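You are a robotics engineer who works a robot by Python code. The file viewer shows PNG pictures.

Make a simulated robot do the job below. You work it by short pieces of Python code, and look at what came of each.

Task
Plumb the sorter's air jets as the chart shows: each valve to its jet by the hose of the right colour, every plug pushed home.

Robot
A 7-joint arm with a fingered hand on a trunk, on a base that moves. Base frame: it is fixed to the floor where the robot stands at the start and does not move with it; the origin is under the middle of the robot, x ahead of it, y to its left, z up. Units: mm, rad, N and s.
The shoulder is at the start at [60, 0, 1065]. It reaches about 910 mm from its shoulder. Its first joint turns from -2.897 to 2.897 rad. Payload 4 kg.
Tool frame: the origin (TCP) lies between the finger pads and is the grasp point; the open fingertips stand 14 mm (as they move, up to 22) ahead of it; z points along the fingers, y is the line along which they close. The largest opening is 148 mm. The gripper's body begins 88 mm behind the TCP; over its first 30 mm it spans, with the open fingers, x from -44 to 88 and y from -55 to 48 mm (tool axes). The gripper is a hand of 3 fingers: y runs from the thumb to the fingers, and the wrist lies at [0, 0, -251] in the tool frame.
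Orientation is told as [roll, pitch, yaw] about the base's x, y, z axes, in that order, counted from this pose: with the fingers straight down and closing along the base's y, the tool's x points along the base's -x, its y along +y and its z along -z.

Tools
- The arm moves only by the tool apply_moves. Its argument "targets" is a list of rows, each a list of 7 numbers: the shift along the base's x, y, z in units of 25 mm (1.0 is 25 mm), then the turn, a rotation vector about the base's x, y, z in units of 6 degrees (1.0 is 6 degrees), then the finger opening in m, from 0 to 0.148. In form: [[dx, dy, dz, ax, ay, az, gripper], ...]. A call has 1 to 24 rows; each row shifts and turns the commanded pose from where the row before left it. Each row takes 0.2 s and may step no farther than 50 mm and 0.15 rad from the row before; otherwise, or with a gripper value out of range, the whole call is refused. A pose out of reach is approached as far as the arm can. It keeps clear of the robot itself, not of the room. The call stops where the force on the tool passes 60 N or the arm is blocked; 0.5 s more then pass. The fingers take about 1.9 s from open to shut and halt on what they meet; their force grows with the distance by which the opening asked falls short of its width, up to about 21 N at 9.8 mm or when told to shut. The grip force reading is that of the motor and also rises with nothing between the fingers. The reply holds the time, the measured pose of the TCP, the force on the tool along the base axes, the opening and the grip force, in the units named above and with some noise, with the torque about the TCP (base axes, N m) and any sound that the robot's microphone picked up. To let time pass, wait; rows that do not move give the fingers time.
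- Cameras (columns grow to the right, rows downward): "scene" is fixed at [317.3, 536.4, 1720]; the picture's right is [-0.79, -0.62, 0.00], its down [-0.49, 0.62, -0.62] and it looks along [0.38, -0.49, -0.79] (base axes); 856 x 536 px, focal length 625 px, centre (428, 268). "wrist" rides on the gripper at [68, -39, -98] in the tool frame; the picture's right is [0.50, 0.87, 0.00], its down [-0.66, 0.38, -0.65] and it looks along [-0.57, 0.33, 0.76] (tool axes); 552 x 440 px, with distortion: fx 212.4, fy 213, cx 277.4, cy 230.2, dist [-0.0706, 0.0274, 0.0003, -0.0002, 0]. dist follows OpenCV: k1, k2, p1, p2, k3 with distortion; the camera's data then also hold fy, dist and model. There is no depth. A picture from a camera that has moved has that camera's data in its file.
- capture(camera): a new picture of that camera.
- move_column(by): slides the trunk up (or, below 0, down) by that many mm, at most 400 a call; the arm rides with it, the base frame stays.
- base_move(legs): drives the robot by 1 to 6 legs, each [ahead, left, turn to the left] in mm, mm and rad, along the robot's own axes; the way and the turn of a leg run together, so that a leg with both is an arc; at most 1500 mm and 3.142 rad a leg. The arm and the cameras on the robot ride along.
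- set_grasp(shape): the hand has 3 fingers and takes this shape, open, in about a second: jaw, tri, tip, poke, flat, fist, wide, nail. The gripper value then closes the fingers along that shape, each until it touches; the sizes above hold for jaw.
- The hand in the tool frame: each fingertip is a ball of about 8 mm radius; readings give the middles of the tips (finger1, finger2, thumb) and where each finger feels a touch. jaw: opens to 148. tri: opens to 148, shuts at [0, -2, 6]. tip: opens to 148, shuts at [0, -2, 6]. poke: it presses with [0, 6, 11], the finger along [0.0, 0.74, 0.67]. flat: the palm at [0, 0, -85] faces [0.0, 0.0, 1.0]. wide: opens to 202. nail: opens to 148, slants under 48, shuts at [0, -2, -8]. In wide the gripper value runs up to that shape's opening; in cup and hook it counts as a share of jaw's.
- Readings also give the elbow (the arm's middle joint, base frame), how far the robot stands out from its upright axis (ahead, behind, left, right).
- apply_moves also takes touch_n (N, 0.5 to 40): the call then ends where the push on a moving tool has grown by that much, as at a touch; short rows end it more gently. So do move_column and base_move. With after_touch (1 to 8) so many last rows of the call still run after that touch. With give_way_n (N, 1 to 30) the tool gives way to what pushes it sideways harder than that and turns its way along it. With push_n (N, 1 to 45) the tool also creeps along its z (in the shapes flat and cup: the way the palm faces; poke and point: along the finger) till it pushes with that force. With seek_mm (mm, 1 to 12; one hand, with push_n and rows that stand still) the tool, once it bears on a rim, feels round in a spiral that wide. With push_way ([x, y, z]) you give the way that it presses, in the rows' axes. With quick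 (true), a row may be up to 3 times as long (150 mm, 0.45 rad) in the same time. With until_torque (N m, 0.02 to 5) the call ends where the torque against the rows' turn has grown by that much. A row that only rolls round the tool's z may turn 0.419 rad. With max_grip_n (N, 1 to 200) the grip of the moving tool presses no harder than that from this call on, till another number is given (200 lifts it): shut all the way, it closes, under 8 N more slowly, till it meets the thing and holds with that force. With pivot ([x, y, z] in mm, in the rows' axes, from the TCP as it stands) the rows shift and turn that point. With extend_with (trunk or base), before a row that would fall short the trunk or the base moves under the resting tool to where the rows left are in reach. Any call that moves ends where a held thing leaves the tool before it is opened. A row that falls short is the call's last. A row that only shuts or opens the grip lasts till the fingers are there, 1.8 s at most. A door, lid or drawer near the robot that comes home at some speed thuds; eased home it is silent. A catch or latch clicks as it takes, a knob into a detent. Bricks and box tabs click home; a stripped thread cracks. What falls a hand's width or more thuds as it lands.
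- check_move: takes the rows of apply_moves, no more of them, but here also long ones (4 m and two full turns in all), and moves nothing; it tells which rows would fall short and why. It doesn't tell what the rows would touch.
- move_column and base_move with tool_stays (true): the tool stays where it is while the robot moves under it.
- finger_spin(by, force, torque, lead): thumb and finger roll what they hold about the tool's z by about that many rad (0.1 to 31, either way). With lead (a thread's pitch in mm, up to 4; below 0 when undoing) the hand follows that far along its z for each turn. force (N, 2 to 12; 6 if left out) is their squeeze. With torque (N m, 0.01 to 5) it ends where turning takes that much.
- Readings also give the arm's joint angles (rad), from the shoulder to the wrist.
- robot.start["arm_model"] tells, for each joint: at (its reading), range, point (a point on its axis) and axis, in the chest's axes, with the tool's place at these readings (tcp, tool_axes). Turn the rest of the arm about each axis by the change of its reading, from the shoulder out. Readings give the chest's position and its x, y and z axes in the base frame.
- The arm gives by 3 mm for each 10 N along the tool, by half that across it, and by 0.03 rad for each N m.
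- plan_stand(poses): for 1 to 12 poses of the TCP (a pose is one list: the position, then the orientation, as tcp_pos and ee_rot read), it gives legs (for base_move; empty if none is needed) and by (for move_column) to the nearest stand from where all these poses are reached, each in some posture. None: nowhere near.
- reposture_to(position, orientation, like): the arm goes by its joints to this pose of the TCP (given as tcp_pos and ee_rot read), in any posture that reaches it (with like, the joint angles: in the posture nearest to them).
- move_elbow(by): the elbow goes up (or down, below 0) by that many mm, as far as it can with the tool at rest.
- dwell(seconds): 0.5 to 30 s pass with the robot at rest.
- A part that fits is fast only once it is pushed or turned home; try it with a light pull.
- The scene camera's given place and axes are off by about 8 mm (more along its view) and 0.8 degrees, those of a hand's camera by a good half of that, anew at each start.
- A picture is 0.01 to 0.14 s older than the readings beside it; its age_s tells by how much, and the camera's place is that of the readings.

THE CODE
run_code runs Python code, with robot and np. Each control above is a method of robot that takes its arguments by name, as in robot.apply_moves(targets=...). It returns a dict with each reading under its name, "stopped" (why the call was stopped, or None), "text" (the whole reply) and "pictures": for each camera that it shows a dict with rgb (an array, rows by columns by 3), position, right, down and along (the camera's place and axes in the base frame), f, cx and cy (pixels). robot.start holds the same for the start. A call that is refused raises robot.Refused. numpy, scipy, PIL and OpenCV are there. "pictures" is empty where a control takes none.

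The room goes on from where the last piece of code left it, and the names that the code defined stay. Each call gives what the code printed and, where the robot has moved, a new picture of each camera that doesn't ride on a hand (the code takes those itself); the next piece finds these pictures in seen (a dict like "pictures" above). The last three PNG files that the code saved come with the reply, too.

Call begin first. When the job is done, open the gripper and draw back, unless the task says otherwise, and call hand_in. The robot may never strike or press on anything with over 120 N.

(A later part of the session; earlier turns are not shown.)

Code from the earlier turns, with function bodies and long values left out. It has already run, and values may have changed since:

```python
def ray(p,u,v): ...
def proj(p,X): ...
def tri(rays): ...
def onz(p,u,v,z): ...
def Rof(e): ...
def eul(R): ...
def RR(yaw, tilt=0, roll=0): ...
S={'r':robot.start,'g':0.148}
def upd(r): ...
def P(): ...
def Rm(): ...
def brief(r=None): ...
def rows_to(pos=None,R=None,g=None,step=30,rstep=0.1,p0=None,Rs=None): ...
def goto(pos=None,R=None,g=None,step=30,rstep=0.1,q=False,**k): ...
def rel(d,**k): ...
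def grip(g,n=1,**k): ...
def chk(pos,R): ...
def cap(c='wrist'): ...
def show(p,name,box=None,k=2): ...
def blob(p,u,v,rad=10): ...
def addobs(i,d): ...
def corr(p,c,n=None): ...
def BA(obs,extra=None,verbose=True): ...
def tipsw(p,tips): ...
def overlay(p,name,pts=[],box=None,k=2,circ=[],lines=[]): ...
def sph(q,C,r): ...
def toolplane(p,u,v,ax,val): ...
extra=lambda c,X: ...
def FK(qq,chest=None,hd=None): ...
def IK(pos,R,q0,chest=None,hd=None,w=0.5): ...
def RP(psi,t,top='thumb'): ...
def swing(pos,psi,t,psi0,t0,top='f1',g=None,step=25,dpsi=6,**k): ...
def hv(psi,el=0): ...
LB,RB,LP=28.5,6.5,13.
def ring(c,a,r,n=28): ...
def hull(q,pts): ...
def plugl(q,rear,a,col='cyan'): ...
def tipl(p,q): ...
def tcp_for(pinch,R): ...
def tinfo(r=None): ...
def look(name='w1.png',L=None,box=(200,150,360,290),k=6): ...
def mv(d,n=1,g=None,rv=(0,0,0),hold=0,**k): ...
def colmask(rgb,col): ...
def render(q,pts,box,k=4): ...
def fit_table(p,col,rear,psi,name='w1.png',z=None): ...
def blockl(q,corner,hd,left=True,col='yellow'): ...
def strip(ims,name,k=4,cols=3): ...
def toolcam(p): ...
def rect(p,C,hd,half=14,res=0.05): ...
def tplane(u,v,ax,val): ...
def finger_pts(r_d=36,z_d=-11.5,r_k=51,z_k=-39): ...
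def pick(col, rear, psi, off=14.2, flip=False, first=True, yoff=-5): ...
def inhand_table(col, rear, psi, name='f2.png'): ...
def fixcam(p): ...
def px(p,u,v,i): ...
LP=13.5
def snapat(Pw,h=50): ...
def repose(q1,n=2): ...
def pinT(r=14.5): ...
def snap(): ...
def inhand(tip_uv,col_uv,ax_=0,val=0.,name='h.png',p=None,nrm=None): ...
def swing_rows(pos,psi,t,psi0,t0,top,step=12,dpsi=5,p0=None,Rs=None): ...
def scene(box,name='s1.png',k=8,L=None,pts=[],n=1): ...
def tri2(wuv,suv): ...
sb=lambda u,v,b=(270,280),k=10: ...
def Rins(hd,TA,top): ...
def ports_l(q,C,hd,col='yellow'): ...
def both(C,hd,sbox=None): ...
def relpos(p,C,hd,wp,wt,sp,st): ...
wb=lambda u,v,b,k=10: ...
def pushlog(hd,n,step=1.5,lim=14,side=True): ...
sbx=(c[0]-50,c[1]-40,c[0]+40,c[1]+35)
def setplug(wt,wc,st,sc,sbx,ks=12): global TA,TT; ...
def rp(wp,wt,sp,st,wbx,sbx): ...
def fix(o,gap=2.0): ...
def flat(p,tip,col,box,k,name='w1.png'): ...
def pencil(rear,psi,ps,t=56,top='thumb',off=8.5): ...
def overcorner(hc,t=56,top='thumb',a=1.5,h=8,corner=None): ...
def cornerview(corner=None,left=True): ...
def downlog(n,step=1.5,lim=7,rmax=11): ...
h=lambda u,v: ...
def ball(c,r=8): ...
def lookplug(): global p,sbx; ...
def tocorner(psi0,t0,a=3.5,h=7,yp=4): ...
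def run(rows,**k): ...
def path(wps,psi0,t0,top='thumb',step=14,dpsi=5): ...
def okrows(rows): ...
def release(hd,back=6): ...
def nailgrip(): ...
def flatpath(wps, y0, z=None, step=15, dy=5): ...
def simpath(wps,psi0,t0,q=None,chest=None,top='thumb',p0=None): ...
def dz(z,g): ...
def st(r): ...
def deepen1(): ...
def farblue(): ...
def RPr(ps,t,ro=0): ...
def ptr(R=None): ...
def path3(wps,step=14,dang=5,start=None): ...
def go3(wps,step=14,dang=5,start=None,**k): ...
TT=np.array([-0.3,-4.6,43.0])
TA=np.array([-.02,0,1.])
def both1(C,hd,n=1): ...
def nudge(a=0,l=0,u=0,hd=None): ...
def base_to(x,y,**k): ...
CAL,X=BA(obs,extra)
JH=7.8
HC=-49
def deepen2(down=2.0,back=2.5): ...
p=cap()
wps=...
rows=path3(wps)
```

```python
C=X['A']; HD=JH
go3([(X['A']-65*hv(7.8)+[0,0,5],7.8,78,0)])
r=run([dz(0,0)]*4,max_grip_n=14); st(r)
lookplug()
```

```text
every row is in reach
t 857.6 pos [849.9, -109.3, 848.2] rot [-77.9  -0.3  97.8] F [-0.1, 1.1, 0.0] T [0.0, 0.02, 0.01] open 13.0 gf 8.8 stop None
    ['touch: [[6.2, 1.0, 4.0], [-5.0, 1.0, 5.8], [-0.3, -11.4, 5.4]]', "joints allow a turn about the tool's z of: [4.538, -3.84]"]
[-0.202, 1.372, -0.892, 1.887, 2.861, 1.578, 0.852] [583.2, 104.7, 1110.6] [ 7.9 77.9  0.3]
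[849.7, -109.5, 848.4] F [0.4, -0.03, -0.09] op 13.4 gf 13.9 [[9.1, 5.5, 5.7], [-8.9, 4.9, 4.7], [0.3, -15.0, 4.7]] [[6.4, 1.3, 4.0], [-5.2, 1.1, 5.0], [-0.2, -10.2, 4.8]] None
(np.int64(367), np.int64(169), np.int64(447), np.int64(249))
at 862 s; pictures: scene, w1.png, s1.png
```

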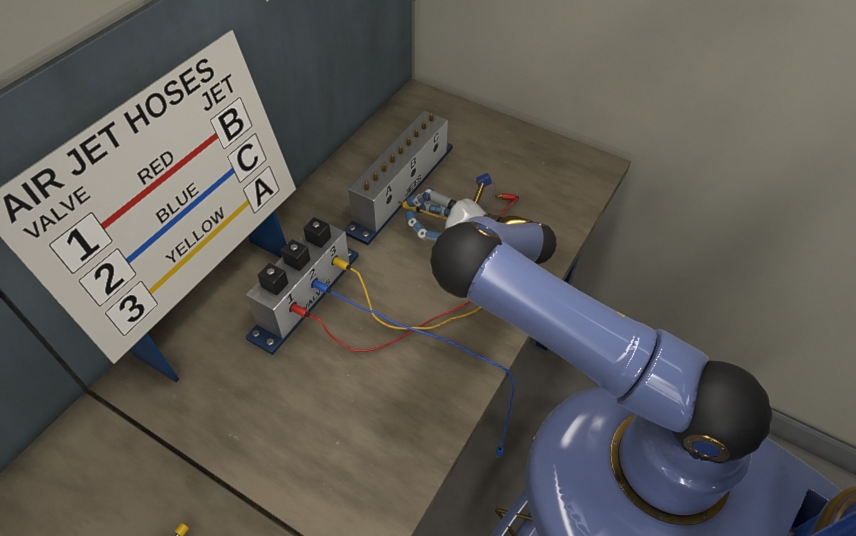

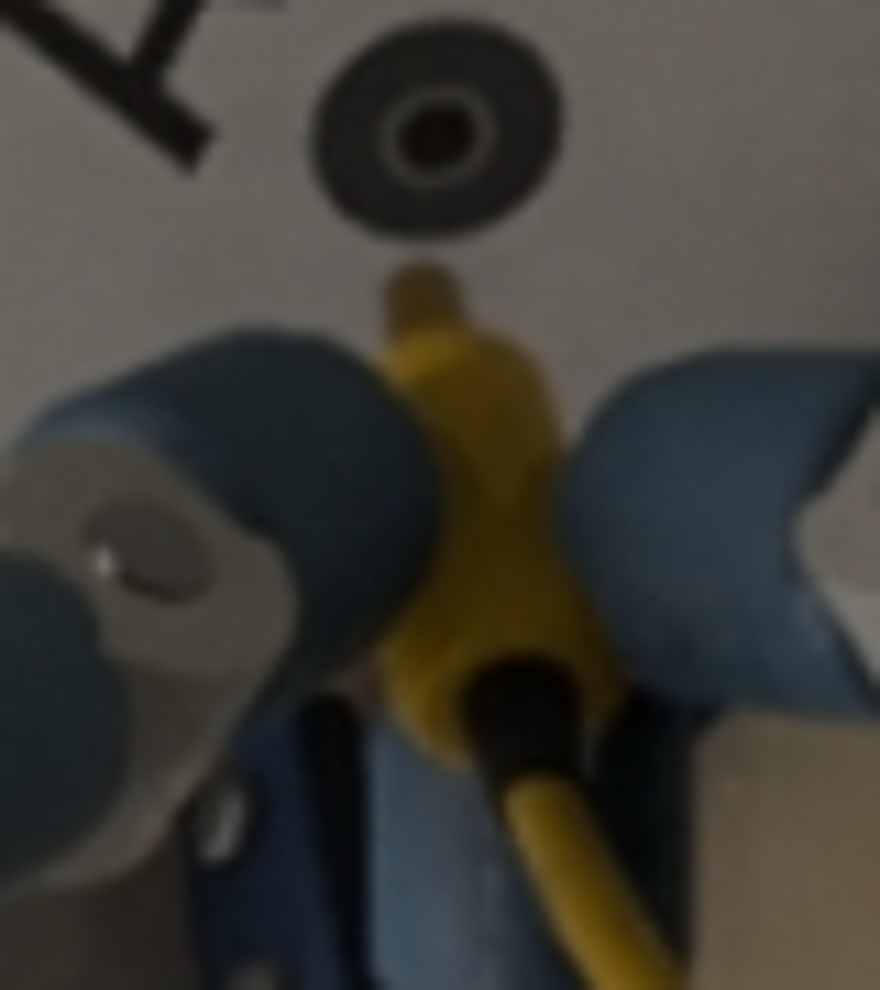

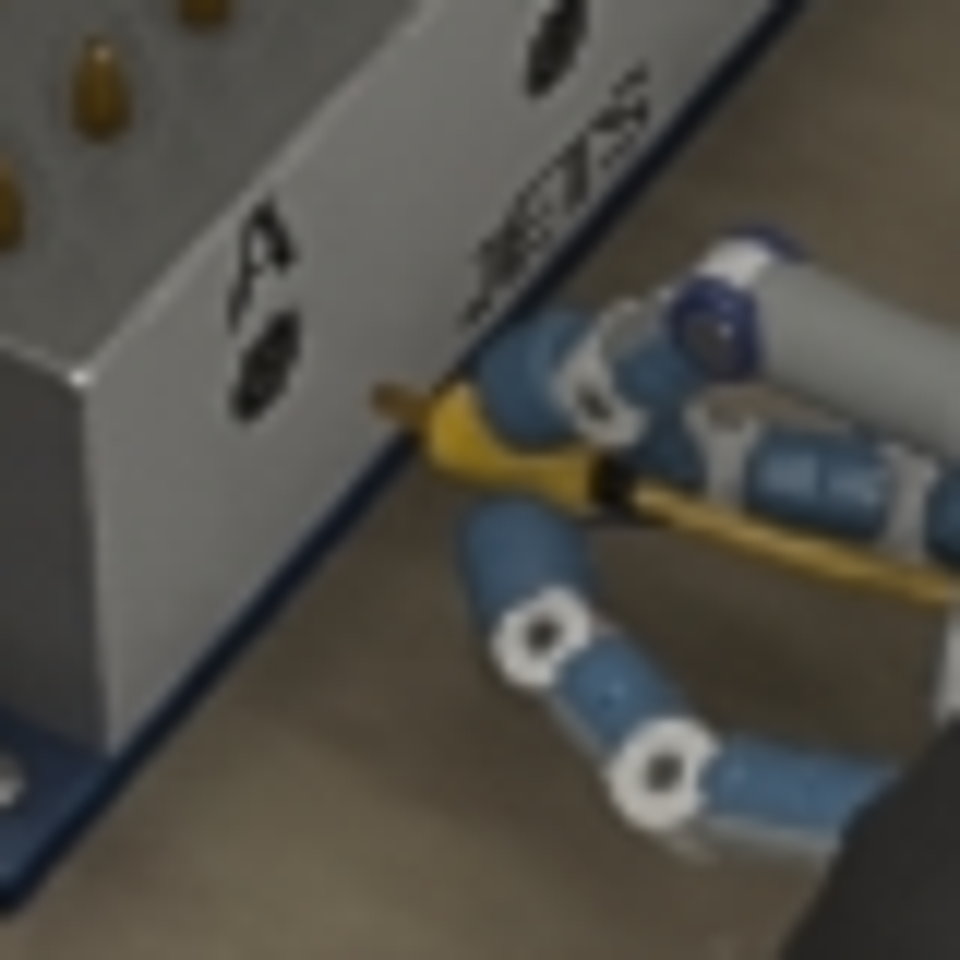

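```python
print(LB,LP,RB)
setplug((418,288),(540,792),(375,395),(632,492),sbx)
Ri=Rins(HD,TA,'thumb'); tg=C-8*hv(HD)-Ri@TT; print(tg,ptr(Ri))
print(robot.check_move(targets=rows_to(tg,Ri)+[[*map(float,24*hv(HD)/25),0,0,0,0]])['text'])
```

```text
28.5 13.5 6.5
stereo [-2.29 -7.73 39.76] [-1.04  0.12 -7.71] 0.3 0.2 48.134736636408064 [-0.03 -0.16  0.99]
tip [ 0.   -8.94 35.66] collar [ 0.   -0.5  -9.03] len 45.48855594513425 axis [ 0.   -0.19  0.98] pitch 79.30669775377038
[-1.14 -8.34 37.71] [-0.01 -0.17  0.98]
[ 865.67 -107.16  839.51] (np.float64(7.066559229736213), np.float64(79.95874161398561), np.float64(0.06591345775864887))
every row is in reach
fingertips at the last pose, as now bent (base frame): [[894.0, -111.0, 831.0], [892.0, -93.0, 831.0], [897.0, -102.0, 851.0]]
at 865 s; pictures: scene, h.png
```

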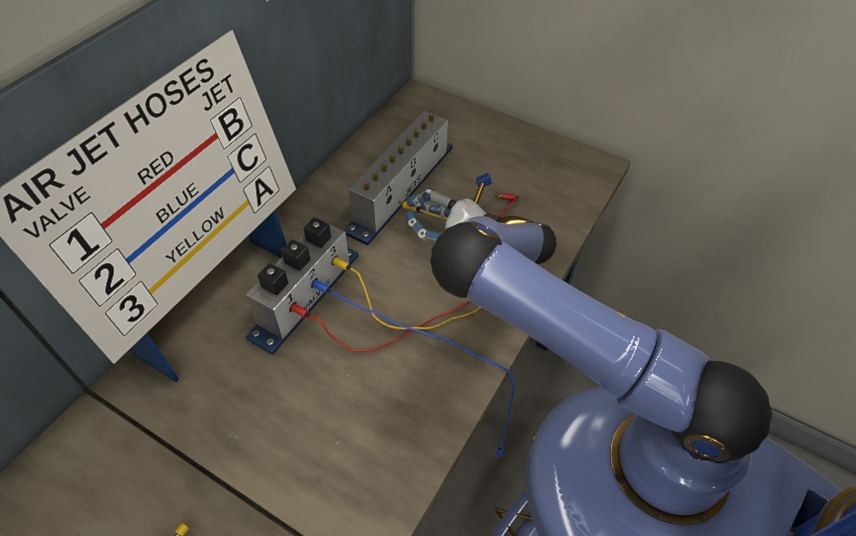

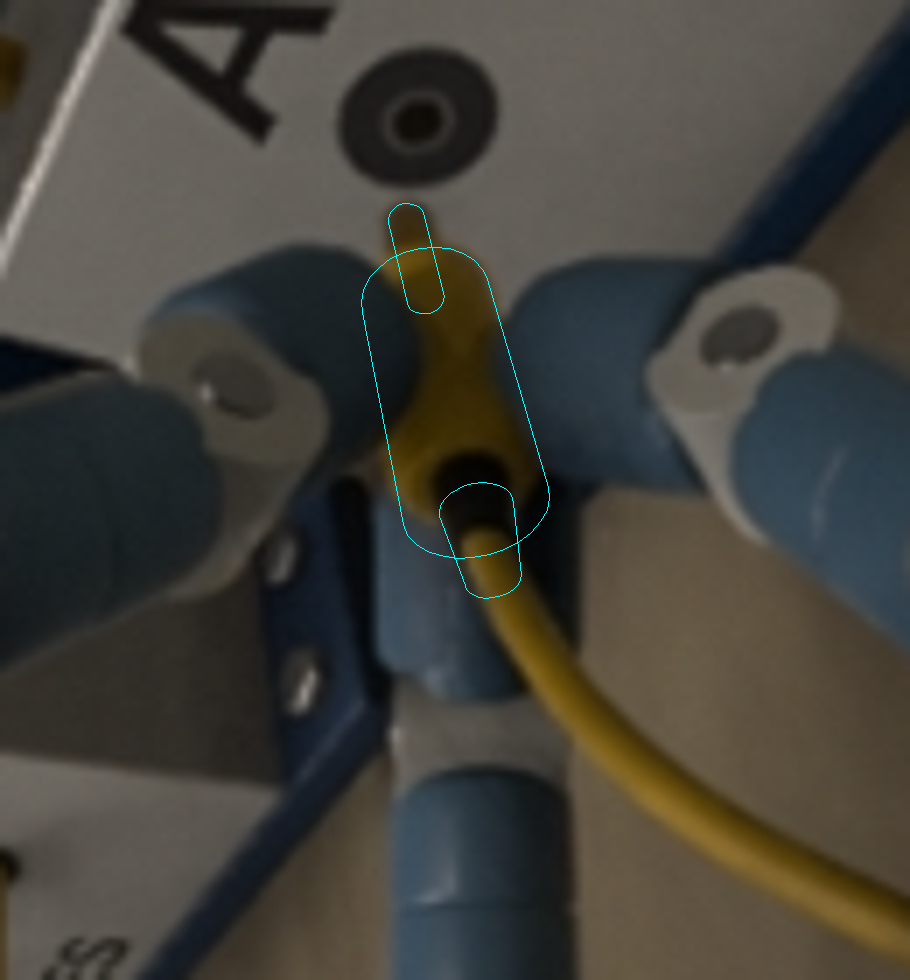

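```python
TT=np.array([-2.4,-7.6,40.2]); TA=np.array([-.035,-.155,.987]); TA/=np.linalg.norm(TA)
Ri=Rins(HD,TA,'thumb'); tg=C-8*hv(HD)-Ri@TT; print(tg,ptr(Ri))
goto(tg,Ri,step=8,rstep=.03,max_grip_n=10,touch_n=4); mv([0,0,0],2); print(S['r']['joint angles'])
p=both(C,HD)
```

```text
[ 863.39 -107.8   839.87] (np.float64(5.824198386905325), np.float64(81.06831622935384), np.float64(0.19680263539894863))
t 869.0 pos [864.3, -105.0, 837.7] rot [-81.    0.   96.1] F [-0.3, -0.6, -0.3] T [-0.02, -0.01, 0.01] open 13.3 gf 10.1 stop None
    ['touch: [[6.3, 0.7, 4.1], [-4.7, 1.3, 5.0], [0.3, -10.1, 5.7]]', "joints allow a turn about the tool's z of: [4.712, -3.665]"]
t 869.9 pos [864.2, -105.1, 837.5] rot [-81.    0.   96.1] F [-0.3, -0.9, -0.5] T [0.0, -0.02, 0.02] open 13.4 gf 8.9 stop None
    ['mean force: [-0.34, -0.25, 0.1]', 'touch: [[5.7, 1.4, 4.0], [-5.1, 1.8, 5.1], [-0.2, -10.2, 6.4]]', "joints allow a turn about the tool's z of: [4.712, -3.665]"]
tips [[9.1, 5.5, 5.7], [-8.9, 4.9, 4.7], [0.6, -16.0, 4.9]] touch [[5.7, 1.4, 4.0], [-5.1, 1.8, 5.1], [-0.2, -10.2, 6.4]] meanF [-0.34, -0.25, 0.1]
[-0.093, 1.307, -0.702, 1.833, 2.857, 1.52, 0.672]
tip rel port: ahead -6.8 left 2.8 up -2.5 axis [ 8.09 -0.12]
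wbox (np.int64(227), np.int64(155), np.int64(317), np.int64(255))
sbox (np.int64(368), np.int64(173), np.int64(438), np.int64(233))
at 873 s; pictures: scene, w1.png, s1.png
```

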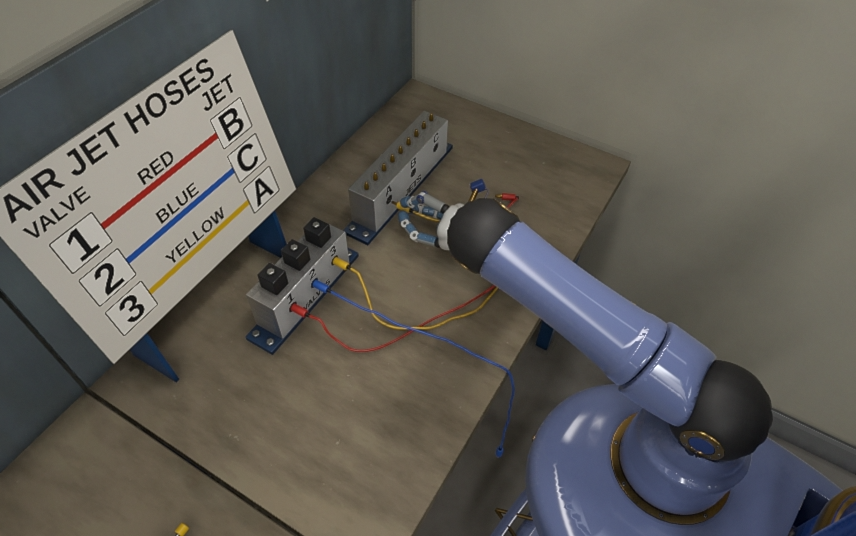

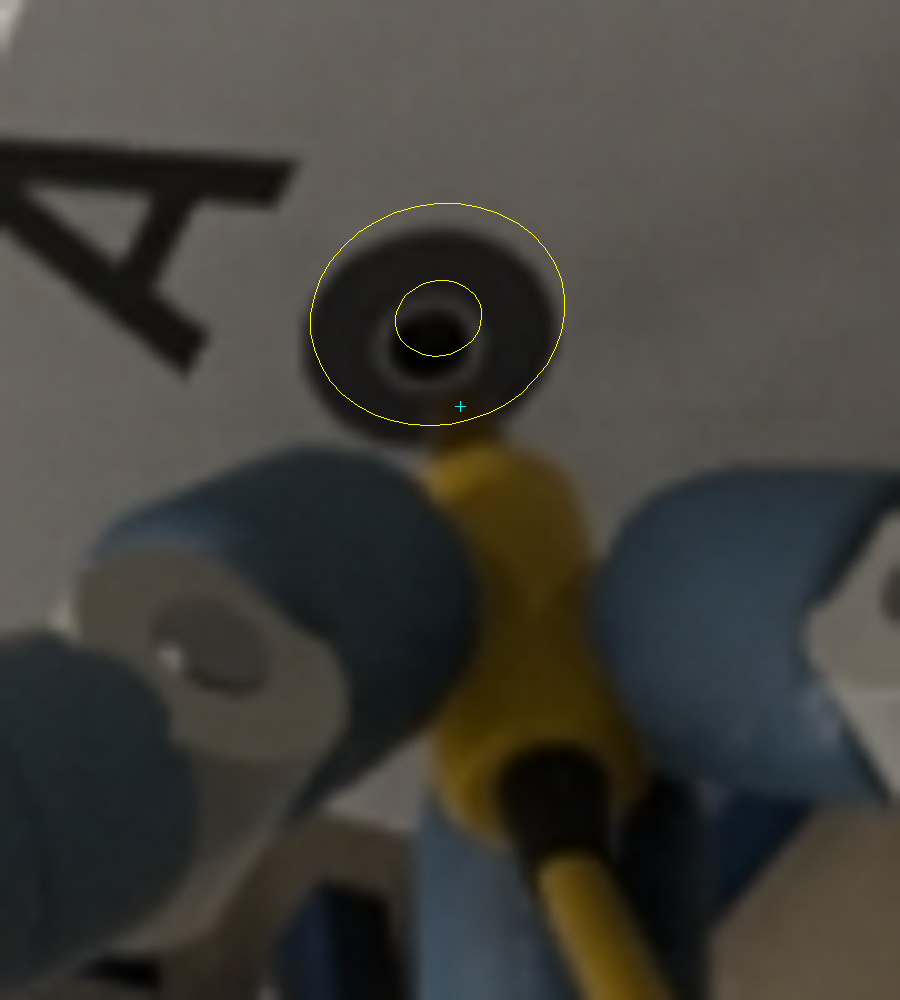

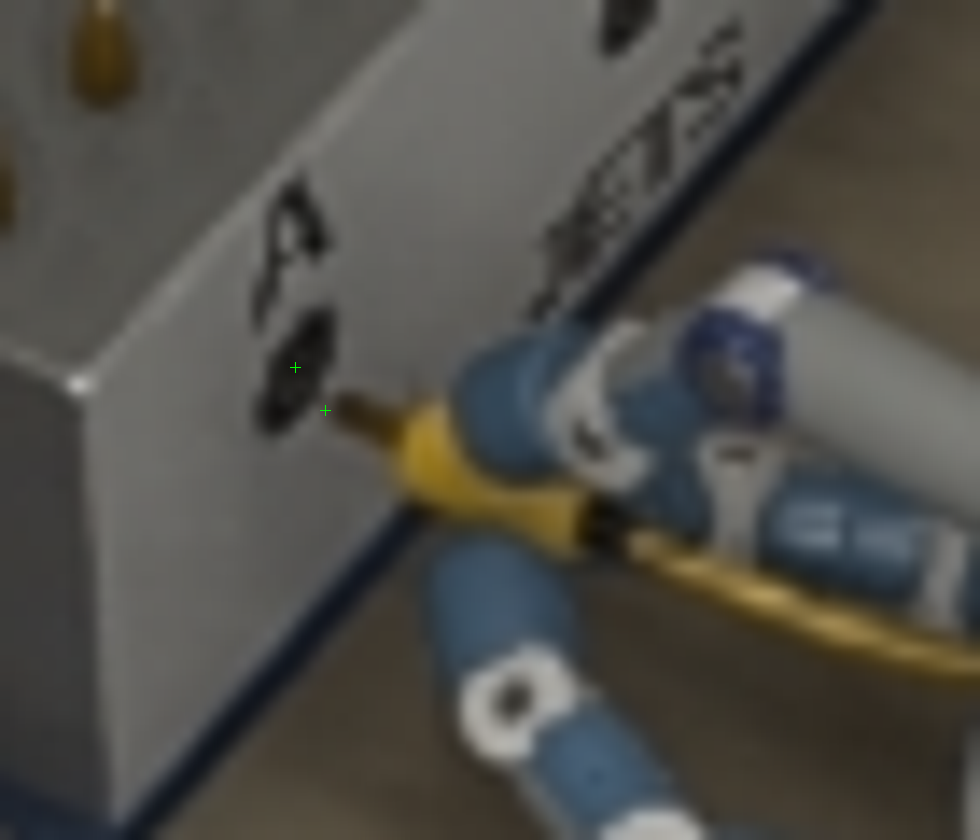

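```python
o=rp((428,342),(461,406),(296,372),(336,407),(227,155),(368,173))
fix(o,3.0); print(S['r']['joint angles'])
p=both1(C,HD)
```

```text
tip rel port (ahead,left,up) [-6.88  0.57 -2.27] [0.1, 0.1, 0.1, 0.3]
t 876.2 pos [867.0, -105.3, 838.9] rot [-81.    0.   96.1] F [0.1, 0.8, -0.8] T [0.01, 0.0, -0.04] open 13.4 gf 9.7 stop None
    ['mean force: [-0.08, -0.18, 0.29]', 'touch: [[6.9, 1.2, 3.9], [-5.2, 0.8, 4.6], [0.4, -10.2, 6.0]]', "joints allow a turn about the tool's z of: [4.712, -3.665]"]
tips [[9.1, 5.5, 5.7], [-8.9, 4.9, 4.7], [0.6, -16.0, 4.9]] touch [[6.9, 1.2, 3.9], [-5.2, 0.8, 4.6], [0.4, -10.2, 6.0]] meanF [-0.08, -0.18, 0.29]
[-0.058, 1.272, -0.656, 1.827, 2.822, 1.496, 0.632]
wbox (np.int64(227), np.int64(155), np.int64(317), np.int64(255))
sbox (np.int64(368), np.int64(173), np.int64(438), np.int64(233))
at 878 s; pictures: scene, w1.png, s1.png
```

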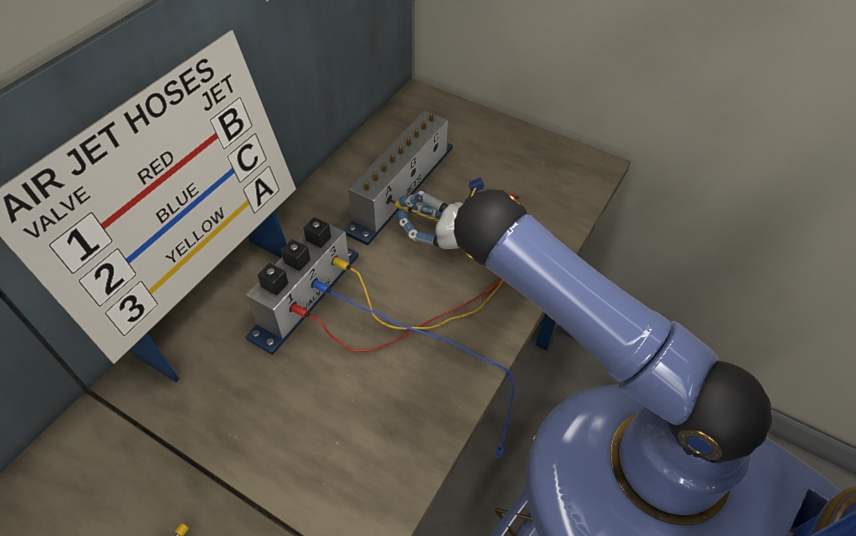

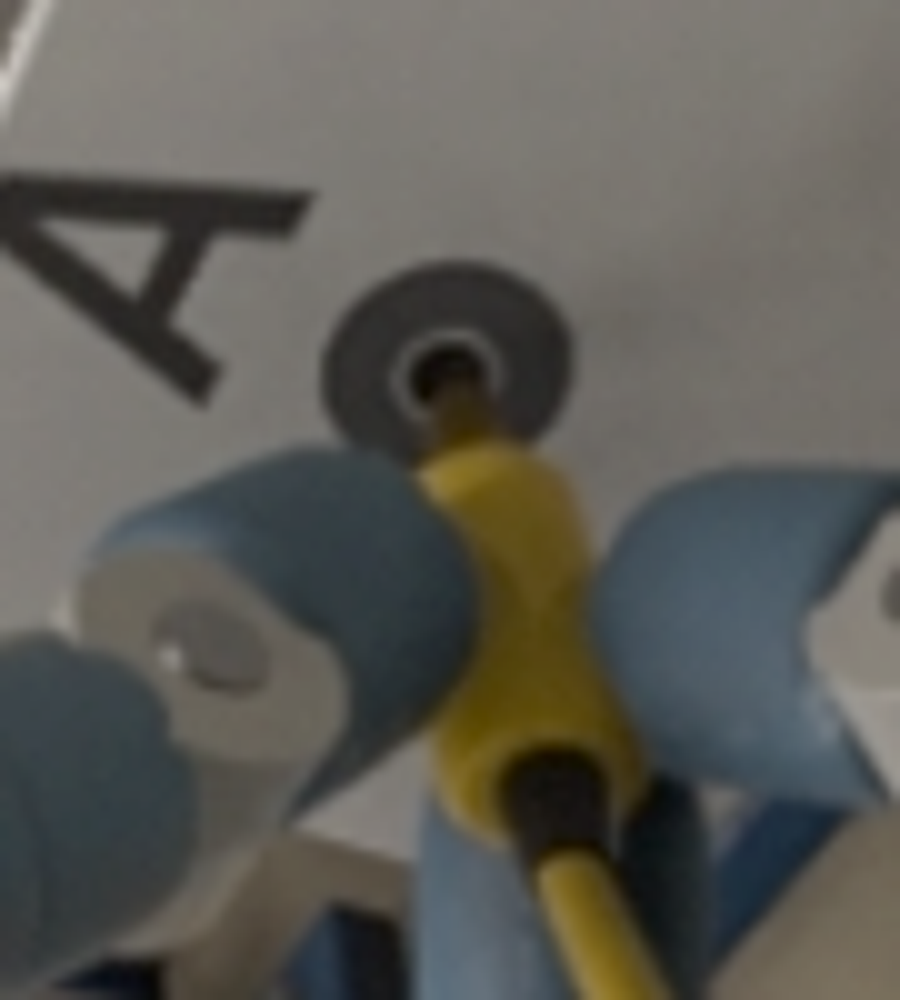

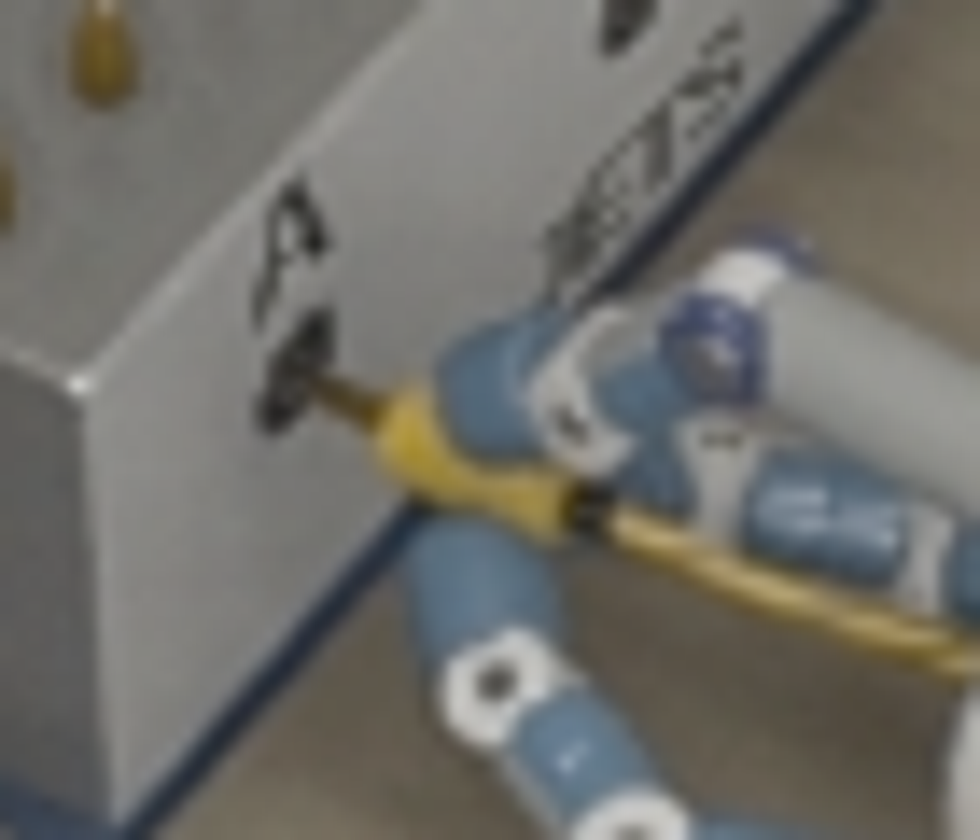

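```python
o=rp((447,373),(459,404),(296,372),(314,389),(227,155),(368,173))
fix(o,2.0)
r=pushlog(HD,5,lim=5)
```

```text
tip rel port (ahead,left,up) [-3.22  0.48 -0.88] [0.1, 0.1, 0.1, 0.2]
t 881.5 pos [868.5, -106.1, 840.4] rot [-81.    0.   96.1] F [0.1, 0.5, 0.0] T [0.01, 0.02, -0.01] open 13.4 gf 10.3 stop None
    ['mean force: [-0.04, 0.2, -0.21]', 'touch: [[6.1, 1.1, 4.1], [-5.0, 0.6, 5.1], [0.3, -10.3, 5.7]]', "joints allow a turn about the tool's z of: [4.712, -3.665]"]
tips [[9.1, 5.5, 5.7], [-8.9, 4.9, 4.7], [0.6, -16.0, 4.9]] touch [[6.1, 1.1, 4.1], [-5.0, 0.6, 5.1], [0.3, -10.3, 5.7]] meanF [-0.04, 0.2, -0.21]
0 depth -2.0 push,left,up [ 0.22  0.28 -0.6 ] open 13.4 gf 9.8 [] None
1 depth 0.4 push,left,up [-0.03  0.42 -0.62] open 13.4 gf 9.8 [] None
2 depth 1.5 push,left,up [-0.07  0.18 -0.53] open 13.4 gf 9.6 [] None
3 depth 2.2 push,left,up [ 0.95  0.14 -0.43] open 13.4 gf 10.0 [] None
4 depth 3.3 push,left,up [ 2.46  0.04 -0.38] open 13.4 gf 10.2 [] None
at 891 s; pictures: scene, w2.png
```

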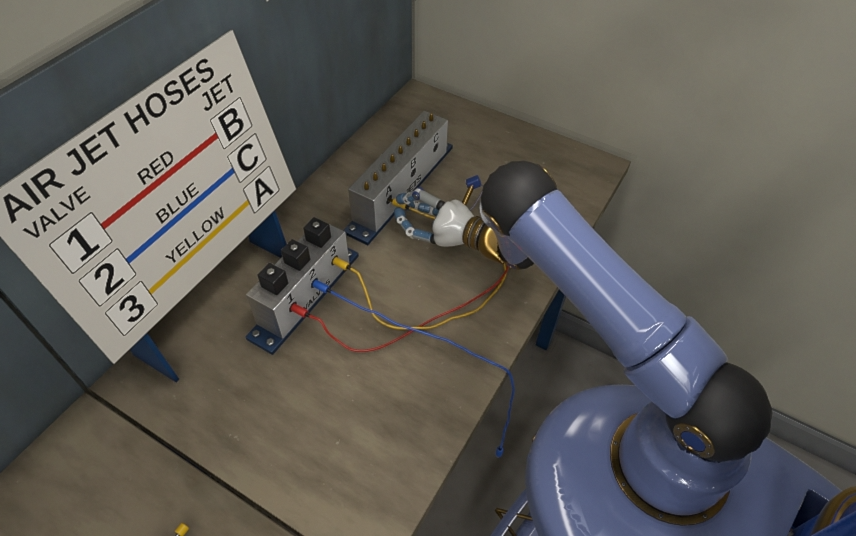

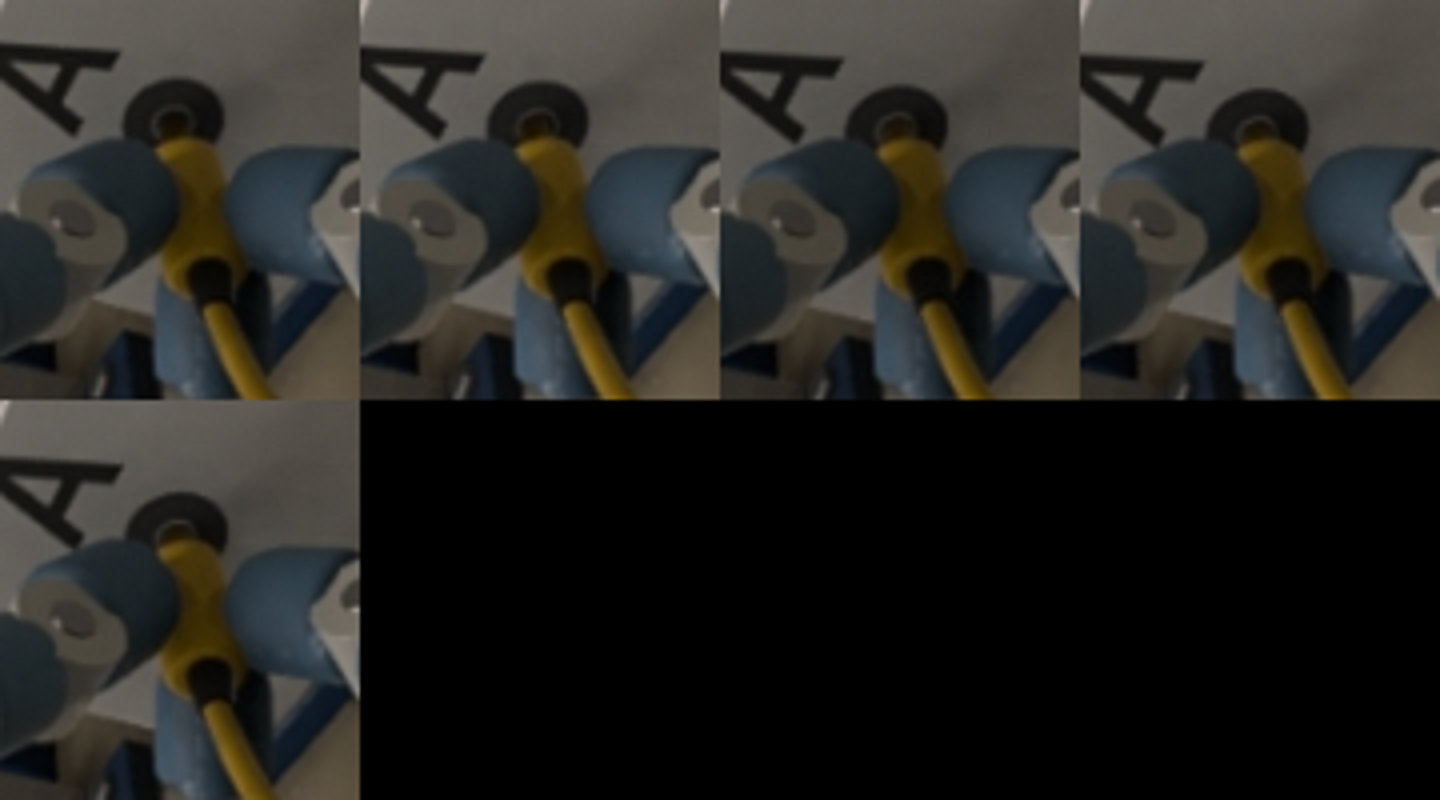

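```python
r=run([[*map(float,1.0*hv(HD)/25),0,0,0,0]]+[dz(0,0)]*3,max_grip_n=200); st(r)
r=pushlog(HD,9,lim=17)
```

```text
[876.1, -106.3, 841.8] F [-2.96, -0.02, -0.16] op 13.7 gf 21.3 [[7.8, 5.0, 5.5], [-7.2, 5.0, 4.8], [-0.3, -15.3, 4.7]] [[5.2, 2.2, 4.2], [-5.5, 1.0, 4.4], [-0.2, -9.8, 5.4]] None
0 depth 4.4 push,left,up [ 4.84  0.2  -0.39] open 13.7 gf 21.1 [] None
1 depth 7.8 push,left,up [ 3.29 -0.01 -0.4 ] open 13.7 gf 20.7 [] None
2 depth 8.1 push,left,up [ 5.46  0.31 -0.38] open 13.7 gf 20.8 [] None
3 depth 8.1 push,left,up [ 7.2   0.78 -0.69] open 13.7 gf 21.3 [] None
4 depth 9.4 push,left,up [ 9.41  0.88 -0.31] open 13.7 gf 20.6 [] None
5 depth 9.8 push,left,up [10.27  1.35 -0.12] open 13.7 gf 21.0 [] None
6 depth 10.6 push,left,up [11.94  1.85  0.17] open 13.5 gf 21.1 [] None
7 depth 10.9 push,left,up [16.33  2.62  0.24] open 13.6 gf 20.8 [] None
8 depth 14.1 push,left,up [11.64  2.49 -1.1 ] open 13.5 gf 20.9 [] None
at 911 s; pictures: scene, w2.png
```

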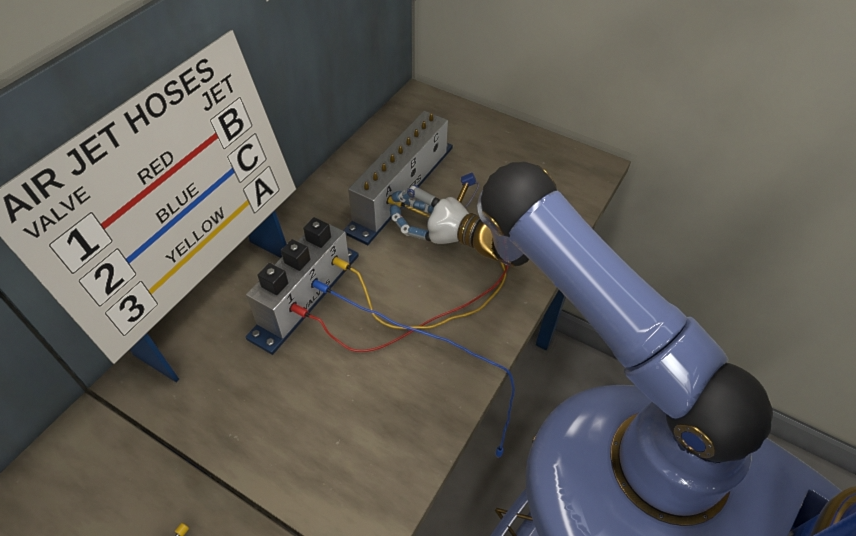

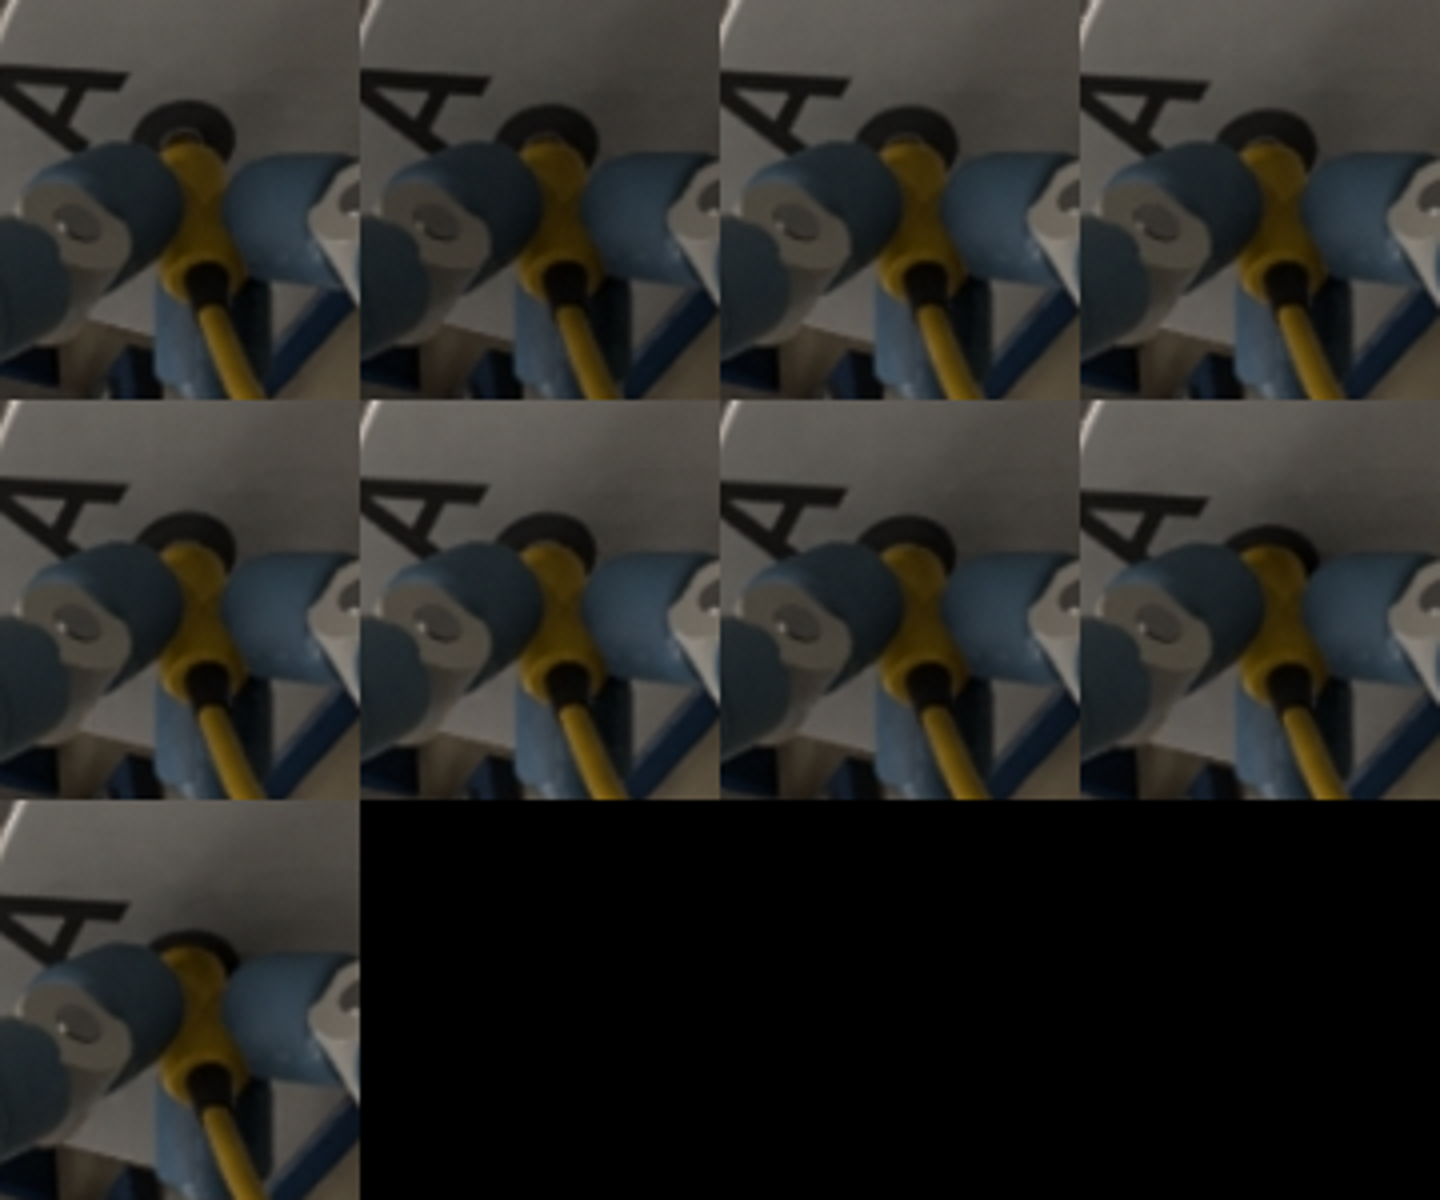

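```python
ims=[nudge(1.0,0.8,0)]
for i in range(4):
    ims.append(nudge(1.2,0,0))
    if -np.array(S['r']['mean force'])@hv(HD)>20: break
strip(ims,'w2.png',k=4,cols=4)
```

```text
depth 14.6 push,left,up [12.63  1.    0.01] T [0.02, -0.06, -0.01] 13.5 21.1 []
depth 14.8 push,left,up [15.71  1.18  0.16] T [0.01, -0.08, 0.02] 13.6 21.5 []
depth 15.0 push,left,up [16.97  1.43 -1.69] T [-0.01, -0.1, 0.02] 13.6 21.7 []
depth 16.1 push,left,up [18.93  2.04 -1.12] T [-0.02, -0.04, 0.01] 13.6 20.9 []
depth 16.3 push,left,up [20.86  2.49  0.08] T [-0.03, -0.07, 0.06] 13.6 20.3 []
at 922 s; pictures: scene, w2.png
```

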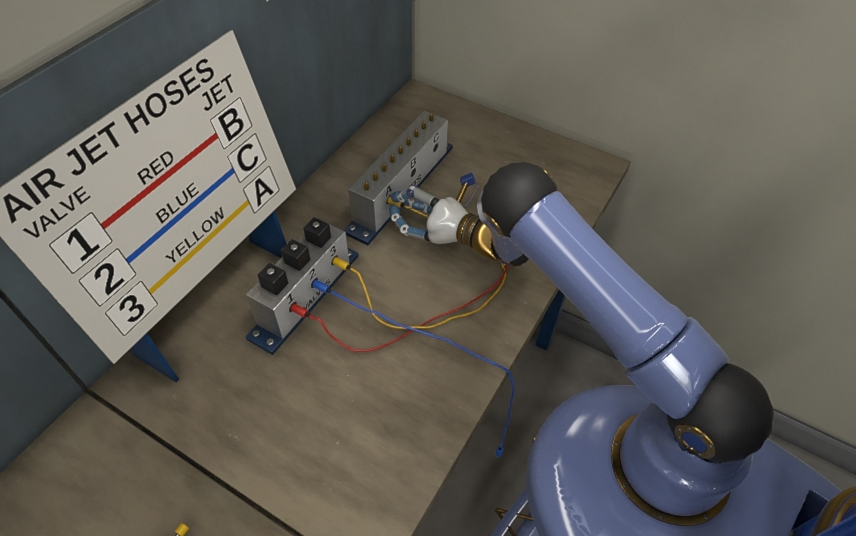

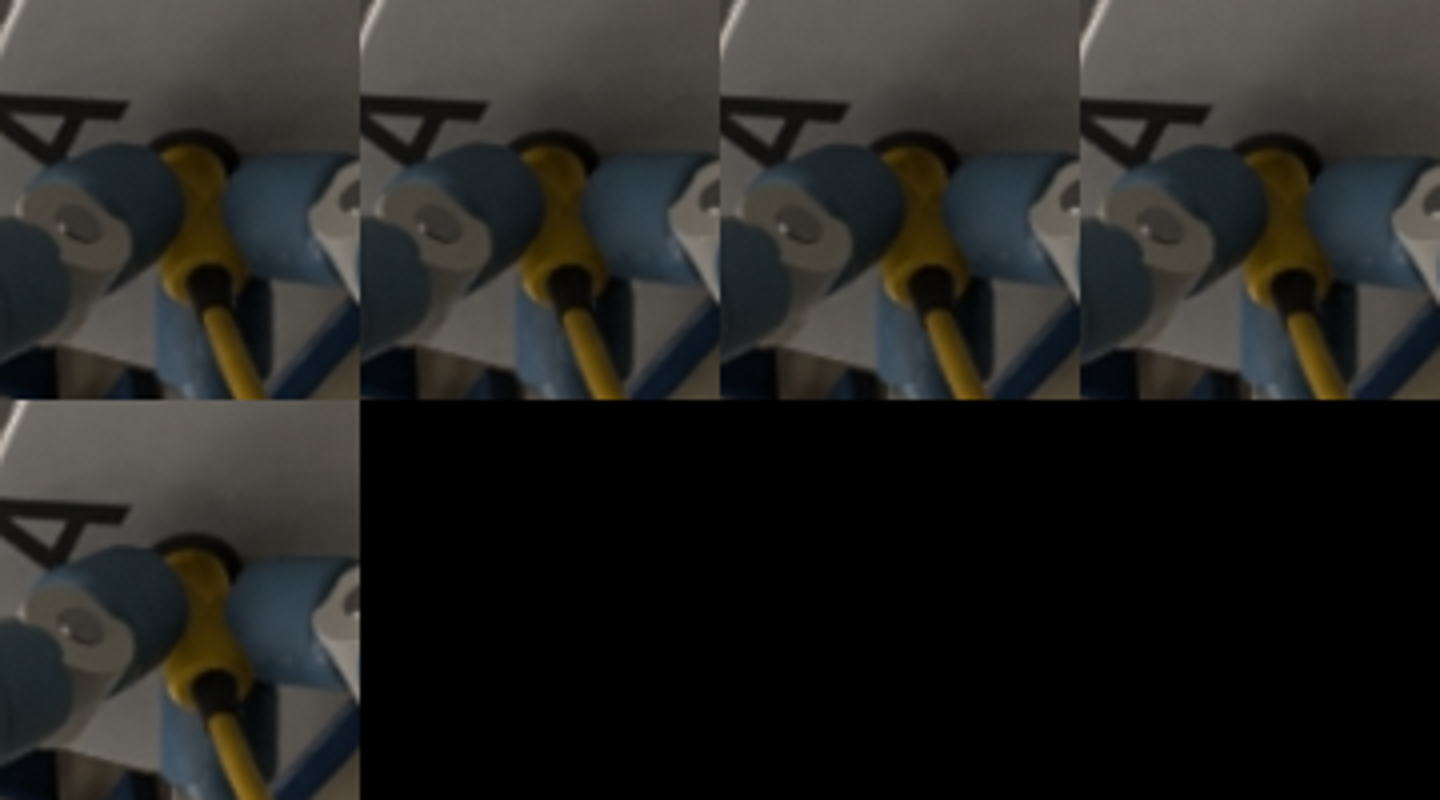

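```python
release(HD,back=8)
scene((340,140,480,260),k=8)
```

```text
t 926.8 pos [885.5, -103.2, 840.0] rot [-81.    0.   96.1] F [-5.9, -1.0, 0.4] T [0.01, -0.09, 0.01] open 13.5 gf 21.3 stop None
    ['mean force: [-4.92, -1.06, 0.03]', 'touch: [[5.2, 1.7, 4.0], [-5.2, 2.4, 3.2], [0.4, -10.7, 5.1]]', "joints allow a turn about the tool's z of: [4.712, -3.665]"]
tips [[8.2, 5.1, 5.8], [-7.7, 4.9, 5.5], [-0.6, -14.3, 4.2]] touch [[5.2, 1.7, 4.0], [-5.2, 2.4, 3.2], [0.4, -10.7, 5.1]] meanF [-4.92, -1.06, 0.03]
t 928.0 pos [885.4, -103.2, 839.9] rot [-81.    0.   96.1] F [-2.6, -1.1, -0.6] T [0.0, -0.08, -0.06] open 13.7 gf 21.5 stop None
    ['mean force: [-2.93, -0.28, 0.33]', 'touch: [[5.5, 2.9, 3.9], [-4.9, 2.5, 3.9], [0.3, -9.3, 4.9]]', "joints allow a turn about the tool's z of: [4.712, -3.665]"]
tips [[8.2, 5.1, 5.8], [-7.7, 4.9, 5.5], [-0.6, -14.3, 4.2]] touch [[5.5, 2.9, 3.9], [-4.9, 2.5, 3.9], [0.3, -9.3, 4.9]] meanF [-2.93, -0.28, 0.33]
t 929.3 pos [885.1, -103.0, 839.8] rot [-81.    0.   96.1] F [-0.2, -0.2, 1.3] T [0.01, -0.07, 0.01] open 13.6 gf 20.9 stop None
    ['mean force: [0.66, -0.85, 0.66]', 'touch: [[4.8, 2.4, 3.8], [-5.1, 1.8, 3.3], [-0.1, -10.4, 4.6]]', "joints allow a turn about the tool's z of: [4.712, -3.665]"]
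tips [[8.2, 5.1, 5.8], [-7.7, 4.9, 5.5], [0.3, -14.7, 5.0]] touch [[4.8, 2.4, 3.8], [-5.1, 1.8, 3.3], [-0.1, -10.4, 4.6]] meanF [0.66, -0.85, 0.66]
t 930.6 pos [885.1, -103.8, 840.4] rot [-81.    0.   96.1] F [2.5, -0.7, 0.9] T [0.0, -0.05, 0.0] open 13.6 gf 20.9 stop None
    ['mean force: [2.71, -1.37, 0.69]', 'touch: [[5.2, 2.3, 4.5], [-5.1, 2.3, 4.5], [-0.2, -10.3, 5.1]]', "joints allow a turn about the tool's z of: [4.712, -3.665]"]
tips [[8.2, 5.1, 5.8], [-7.7, 4.9, 5.5], [0.3, -14.7, 5.0]] touch [[5.2, 2.3, 4.5], [-5.1, 2.3, 4.5], [-0.2, -10.3, 5.1]] meanF [2.71, -1.37, 0.69]
pull 2.498996313442615
t 932.1 pos [885.3, -103.9, 840.0] rot [-81.2  -0.1  96. ] F [0.9, -0.4, 2.8] T [0.0, -0.07, 0.0] open 13.6 gf 21.2 stop None
    ['touch: [[5.1, 1.7, 3.7], [-5.1, 2.8, 4.2], [0.3, -9.6, 5.2]]', "joints allow a turn about the tool's z of: [4.712, -3.665]"]
tips [[8.2, 5.1, 5.8], [-7.7, 4.9, 5.5], [0.3, -14.7, 5.0]] touch [[5.1, 1.7, 3.7], [-5.1, 2.8, 4.2], [0.3, -9.6, 5.2]] meanF None
t 933.9 pos [885.7, -104.6, 839.3] rot [-81.   -0.1  96. ] F [-0.8, -0.6, 0.2] T [0.0, 0.03, 0.01] open 32.1 gf 0.1 stop None
    ['mean force: [-0.34, -0.35, 0.88]', "joints allow a turn about the tool's z of: [4.712, -3.665]"]
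t 936.1 pos [862.5, -106.6, 843.7] rot [-81.   -0.1  96. ] F [0.8, -0.2, -0.1] T [0.01, -0.01, -0.01] open 32.0 gf 0.2 stop None
    ["joints allow a turn about the tool's z of: [4.712, -3.665]"]
tips [[19.5, 11.6, 6.3], [-19.5, 11.5, 5.5], [0.1, -23.7, 6.5]] touch None meanF None
t 939.5 pos [851.5, -108.3, 889.4] rot [-81.   -0.1  96.1] F [0.5, -0.2, -0.2] T [0.0, -0.02, 0.0] open 32.0 gf 0.1 stop None
    ["joints allow a turn about the tool's z of: [4.538, -3.84]"]
tips [[19.5, 11.6, 6.3], [-19.5, 11.5, 5.5], [0.1, -23.7, 6.5]] touch None meanF None
at 941 s; pictures: scene, w2.png, s1.png
```

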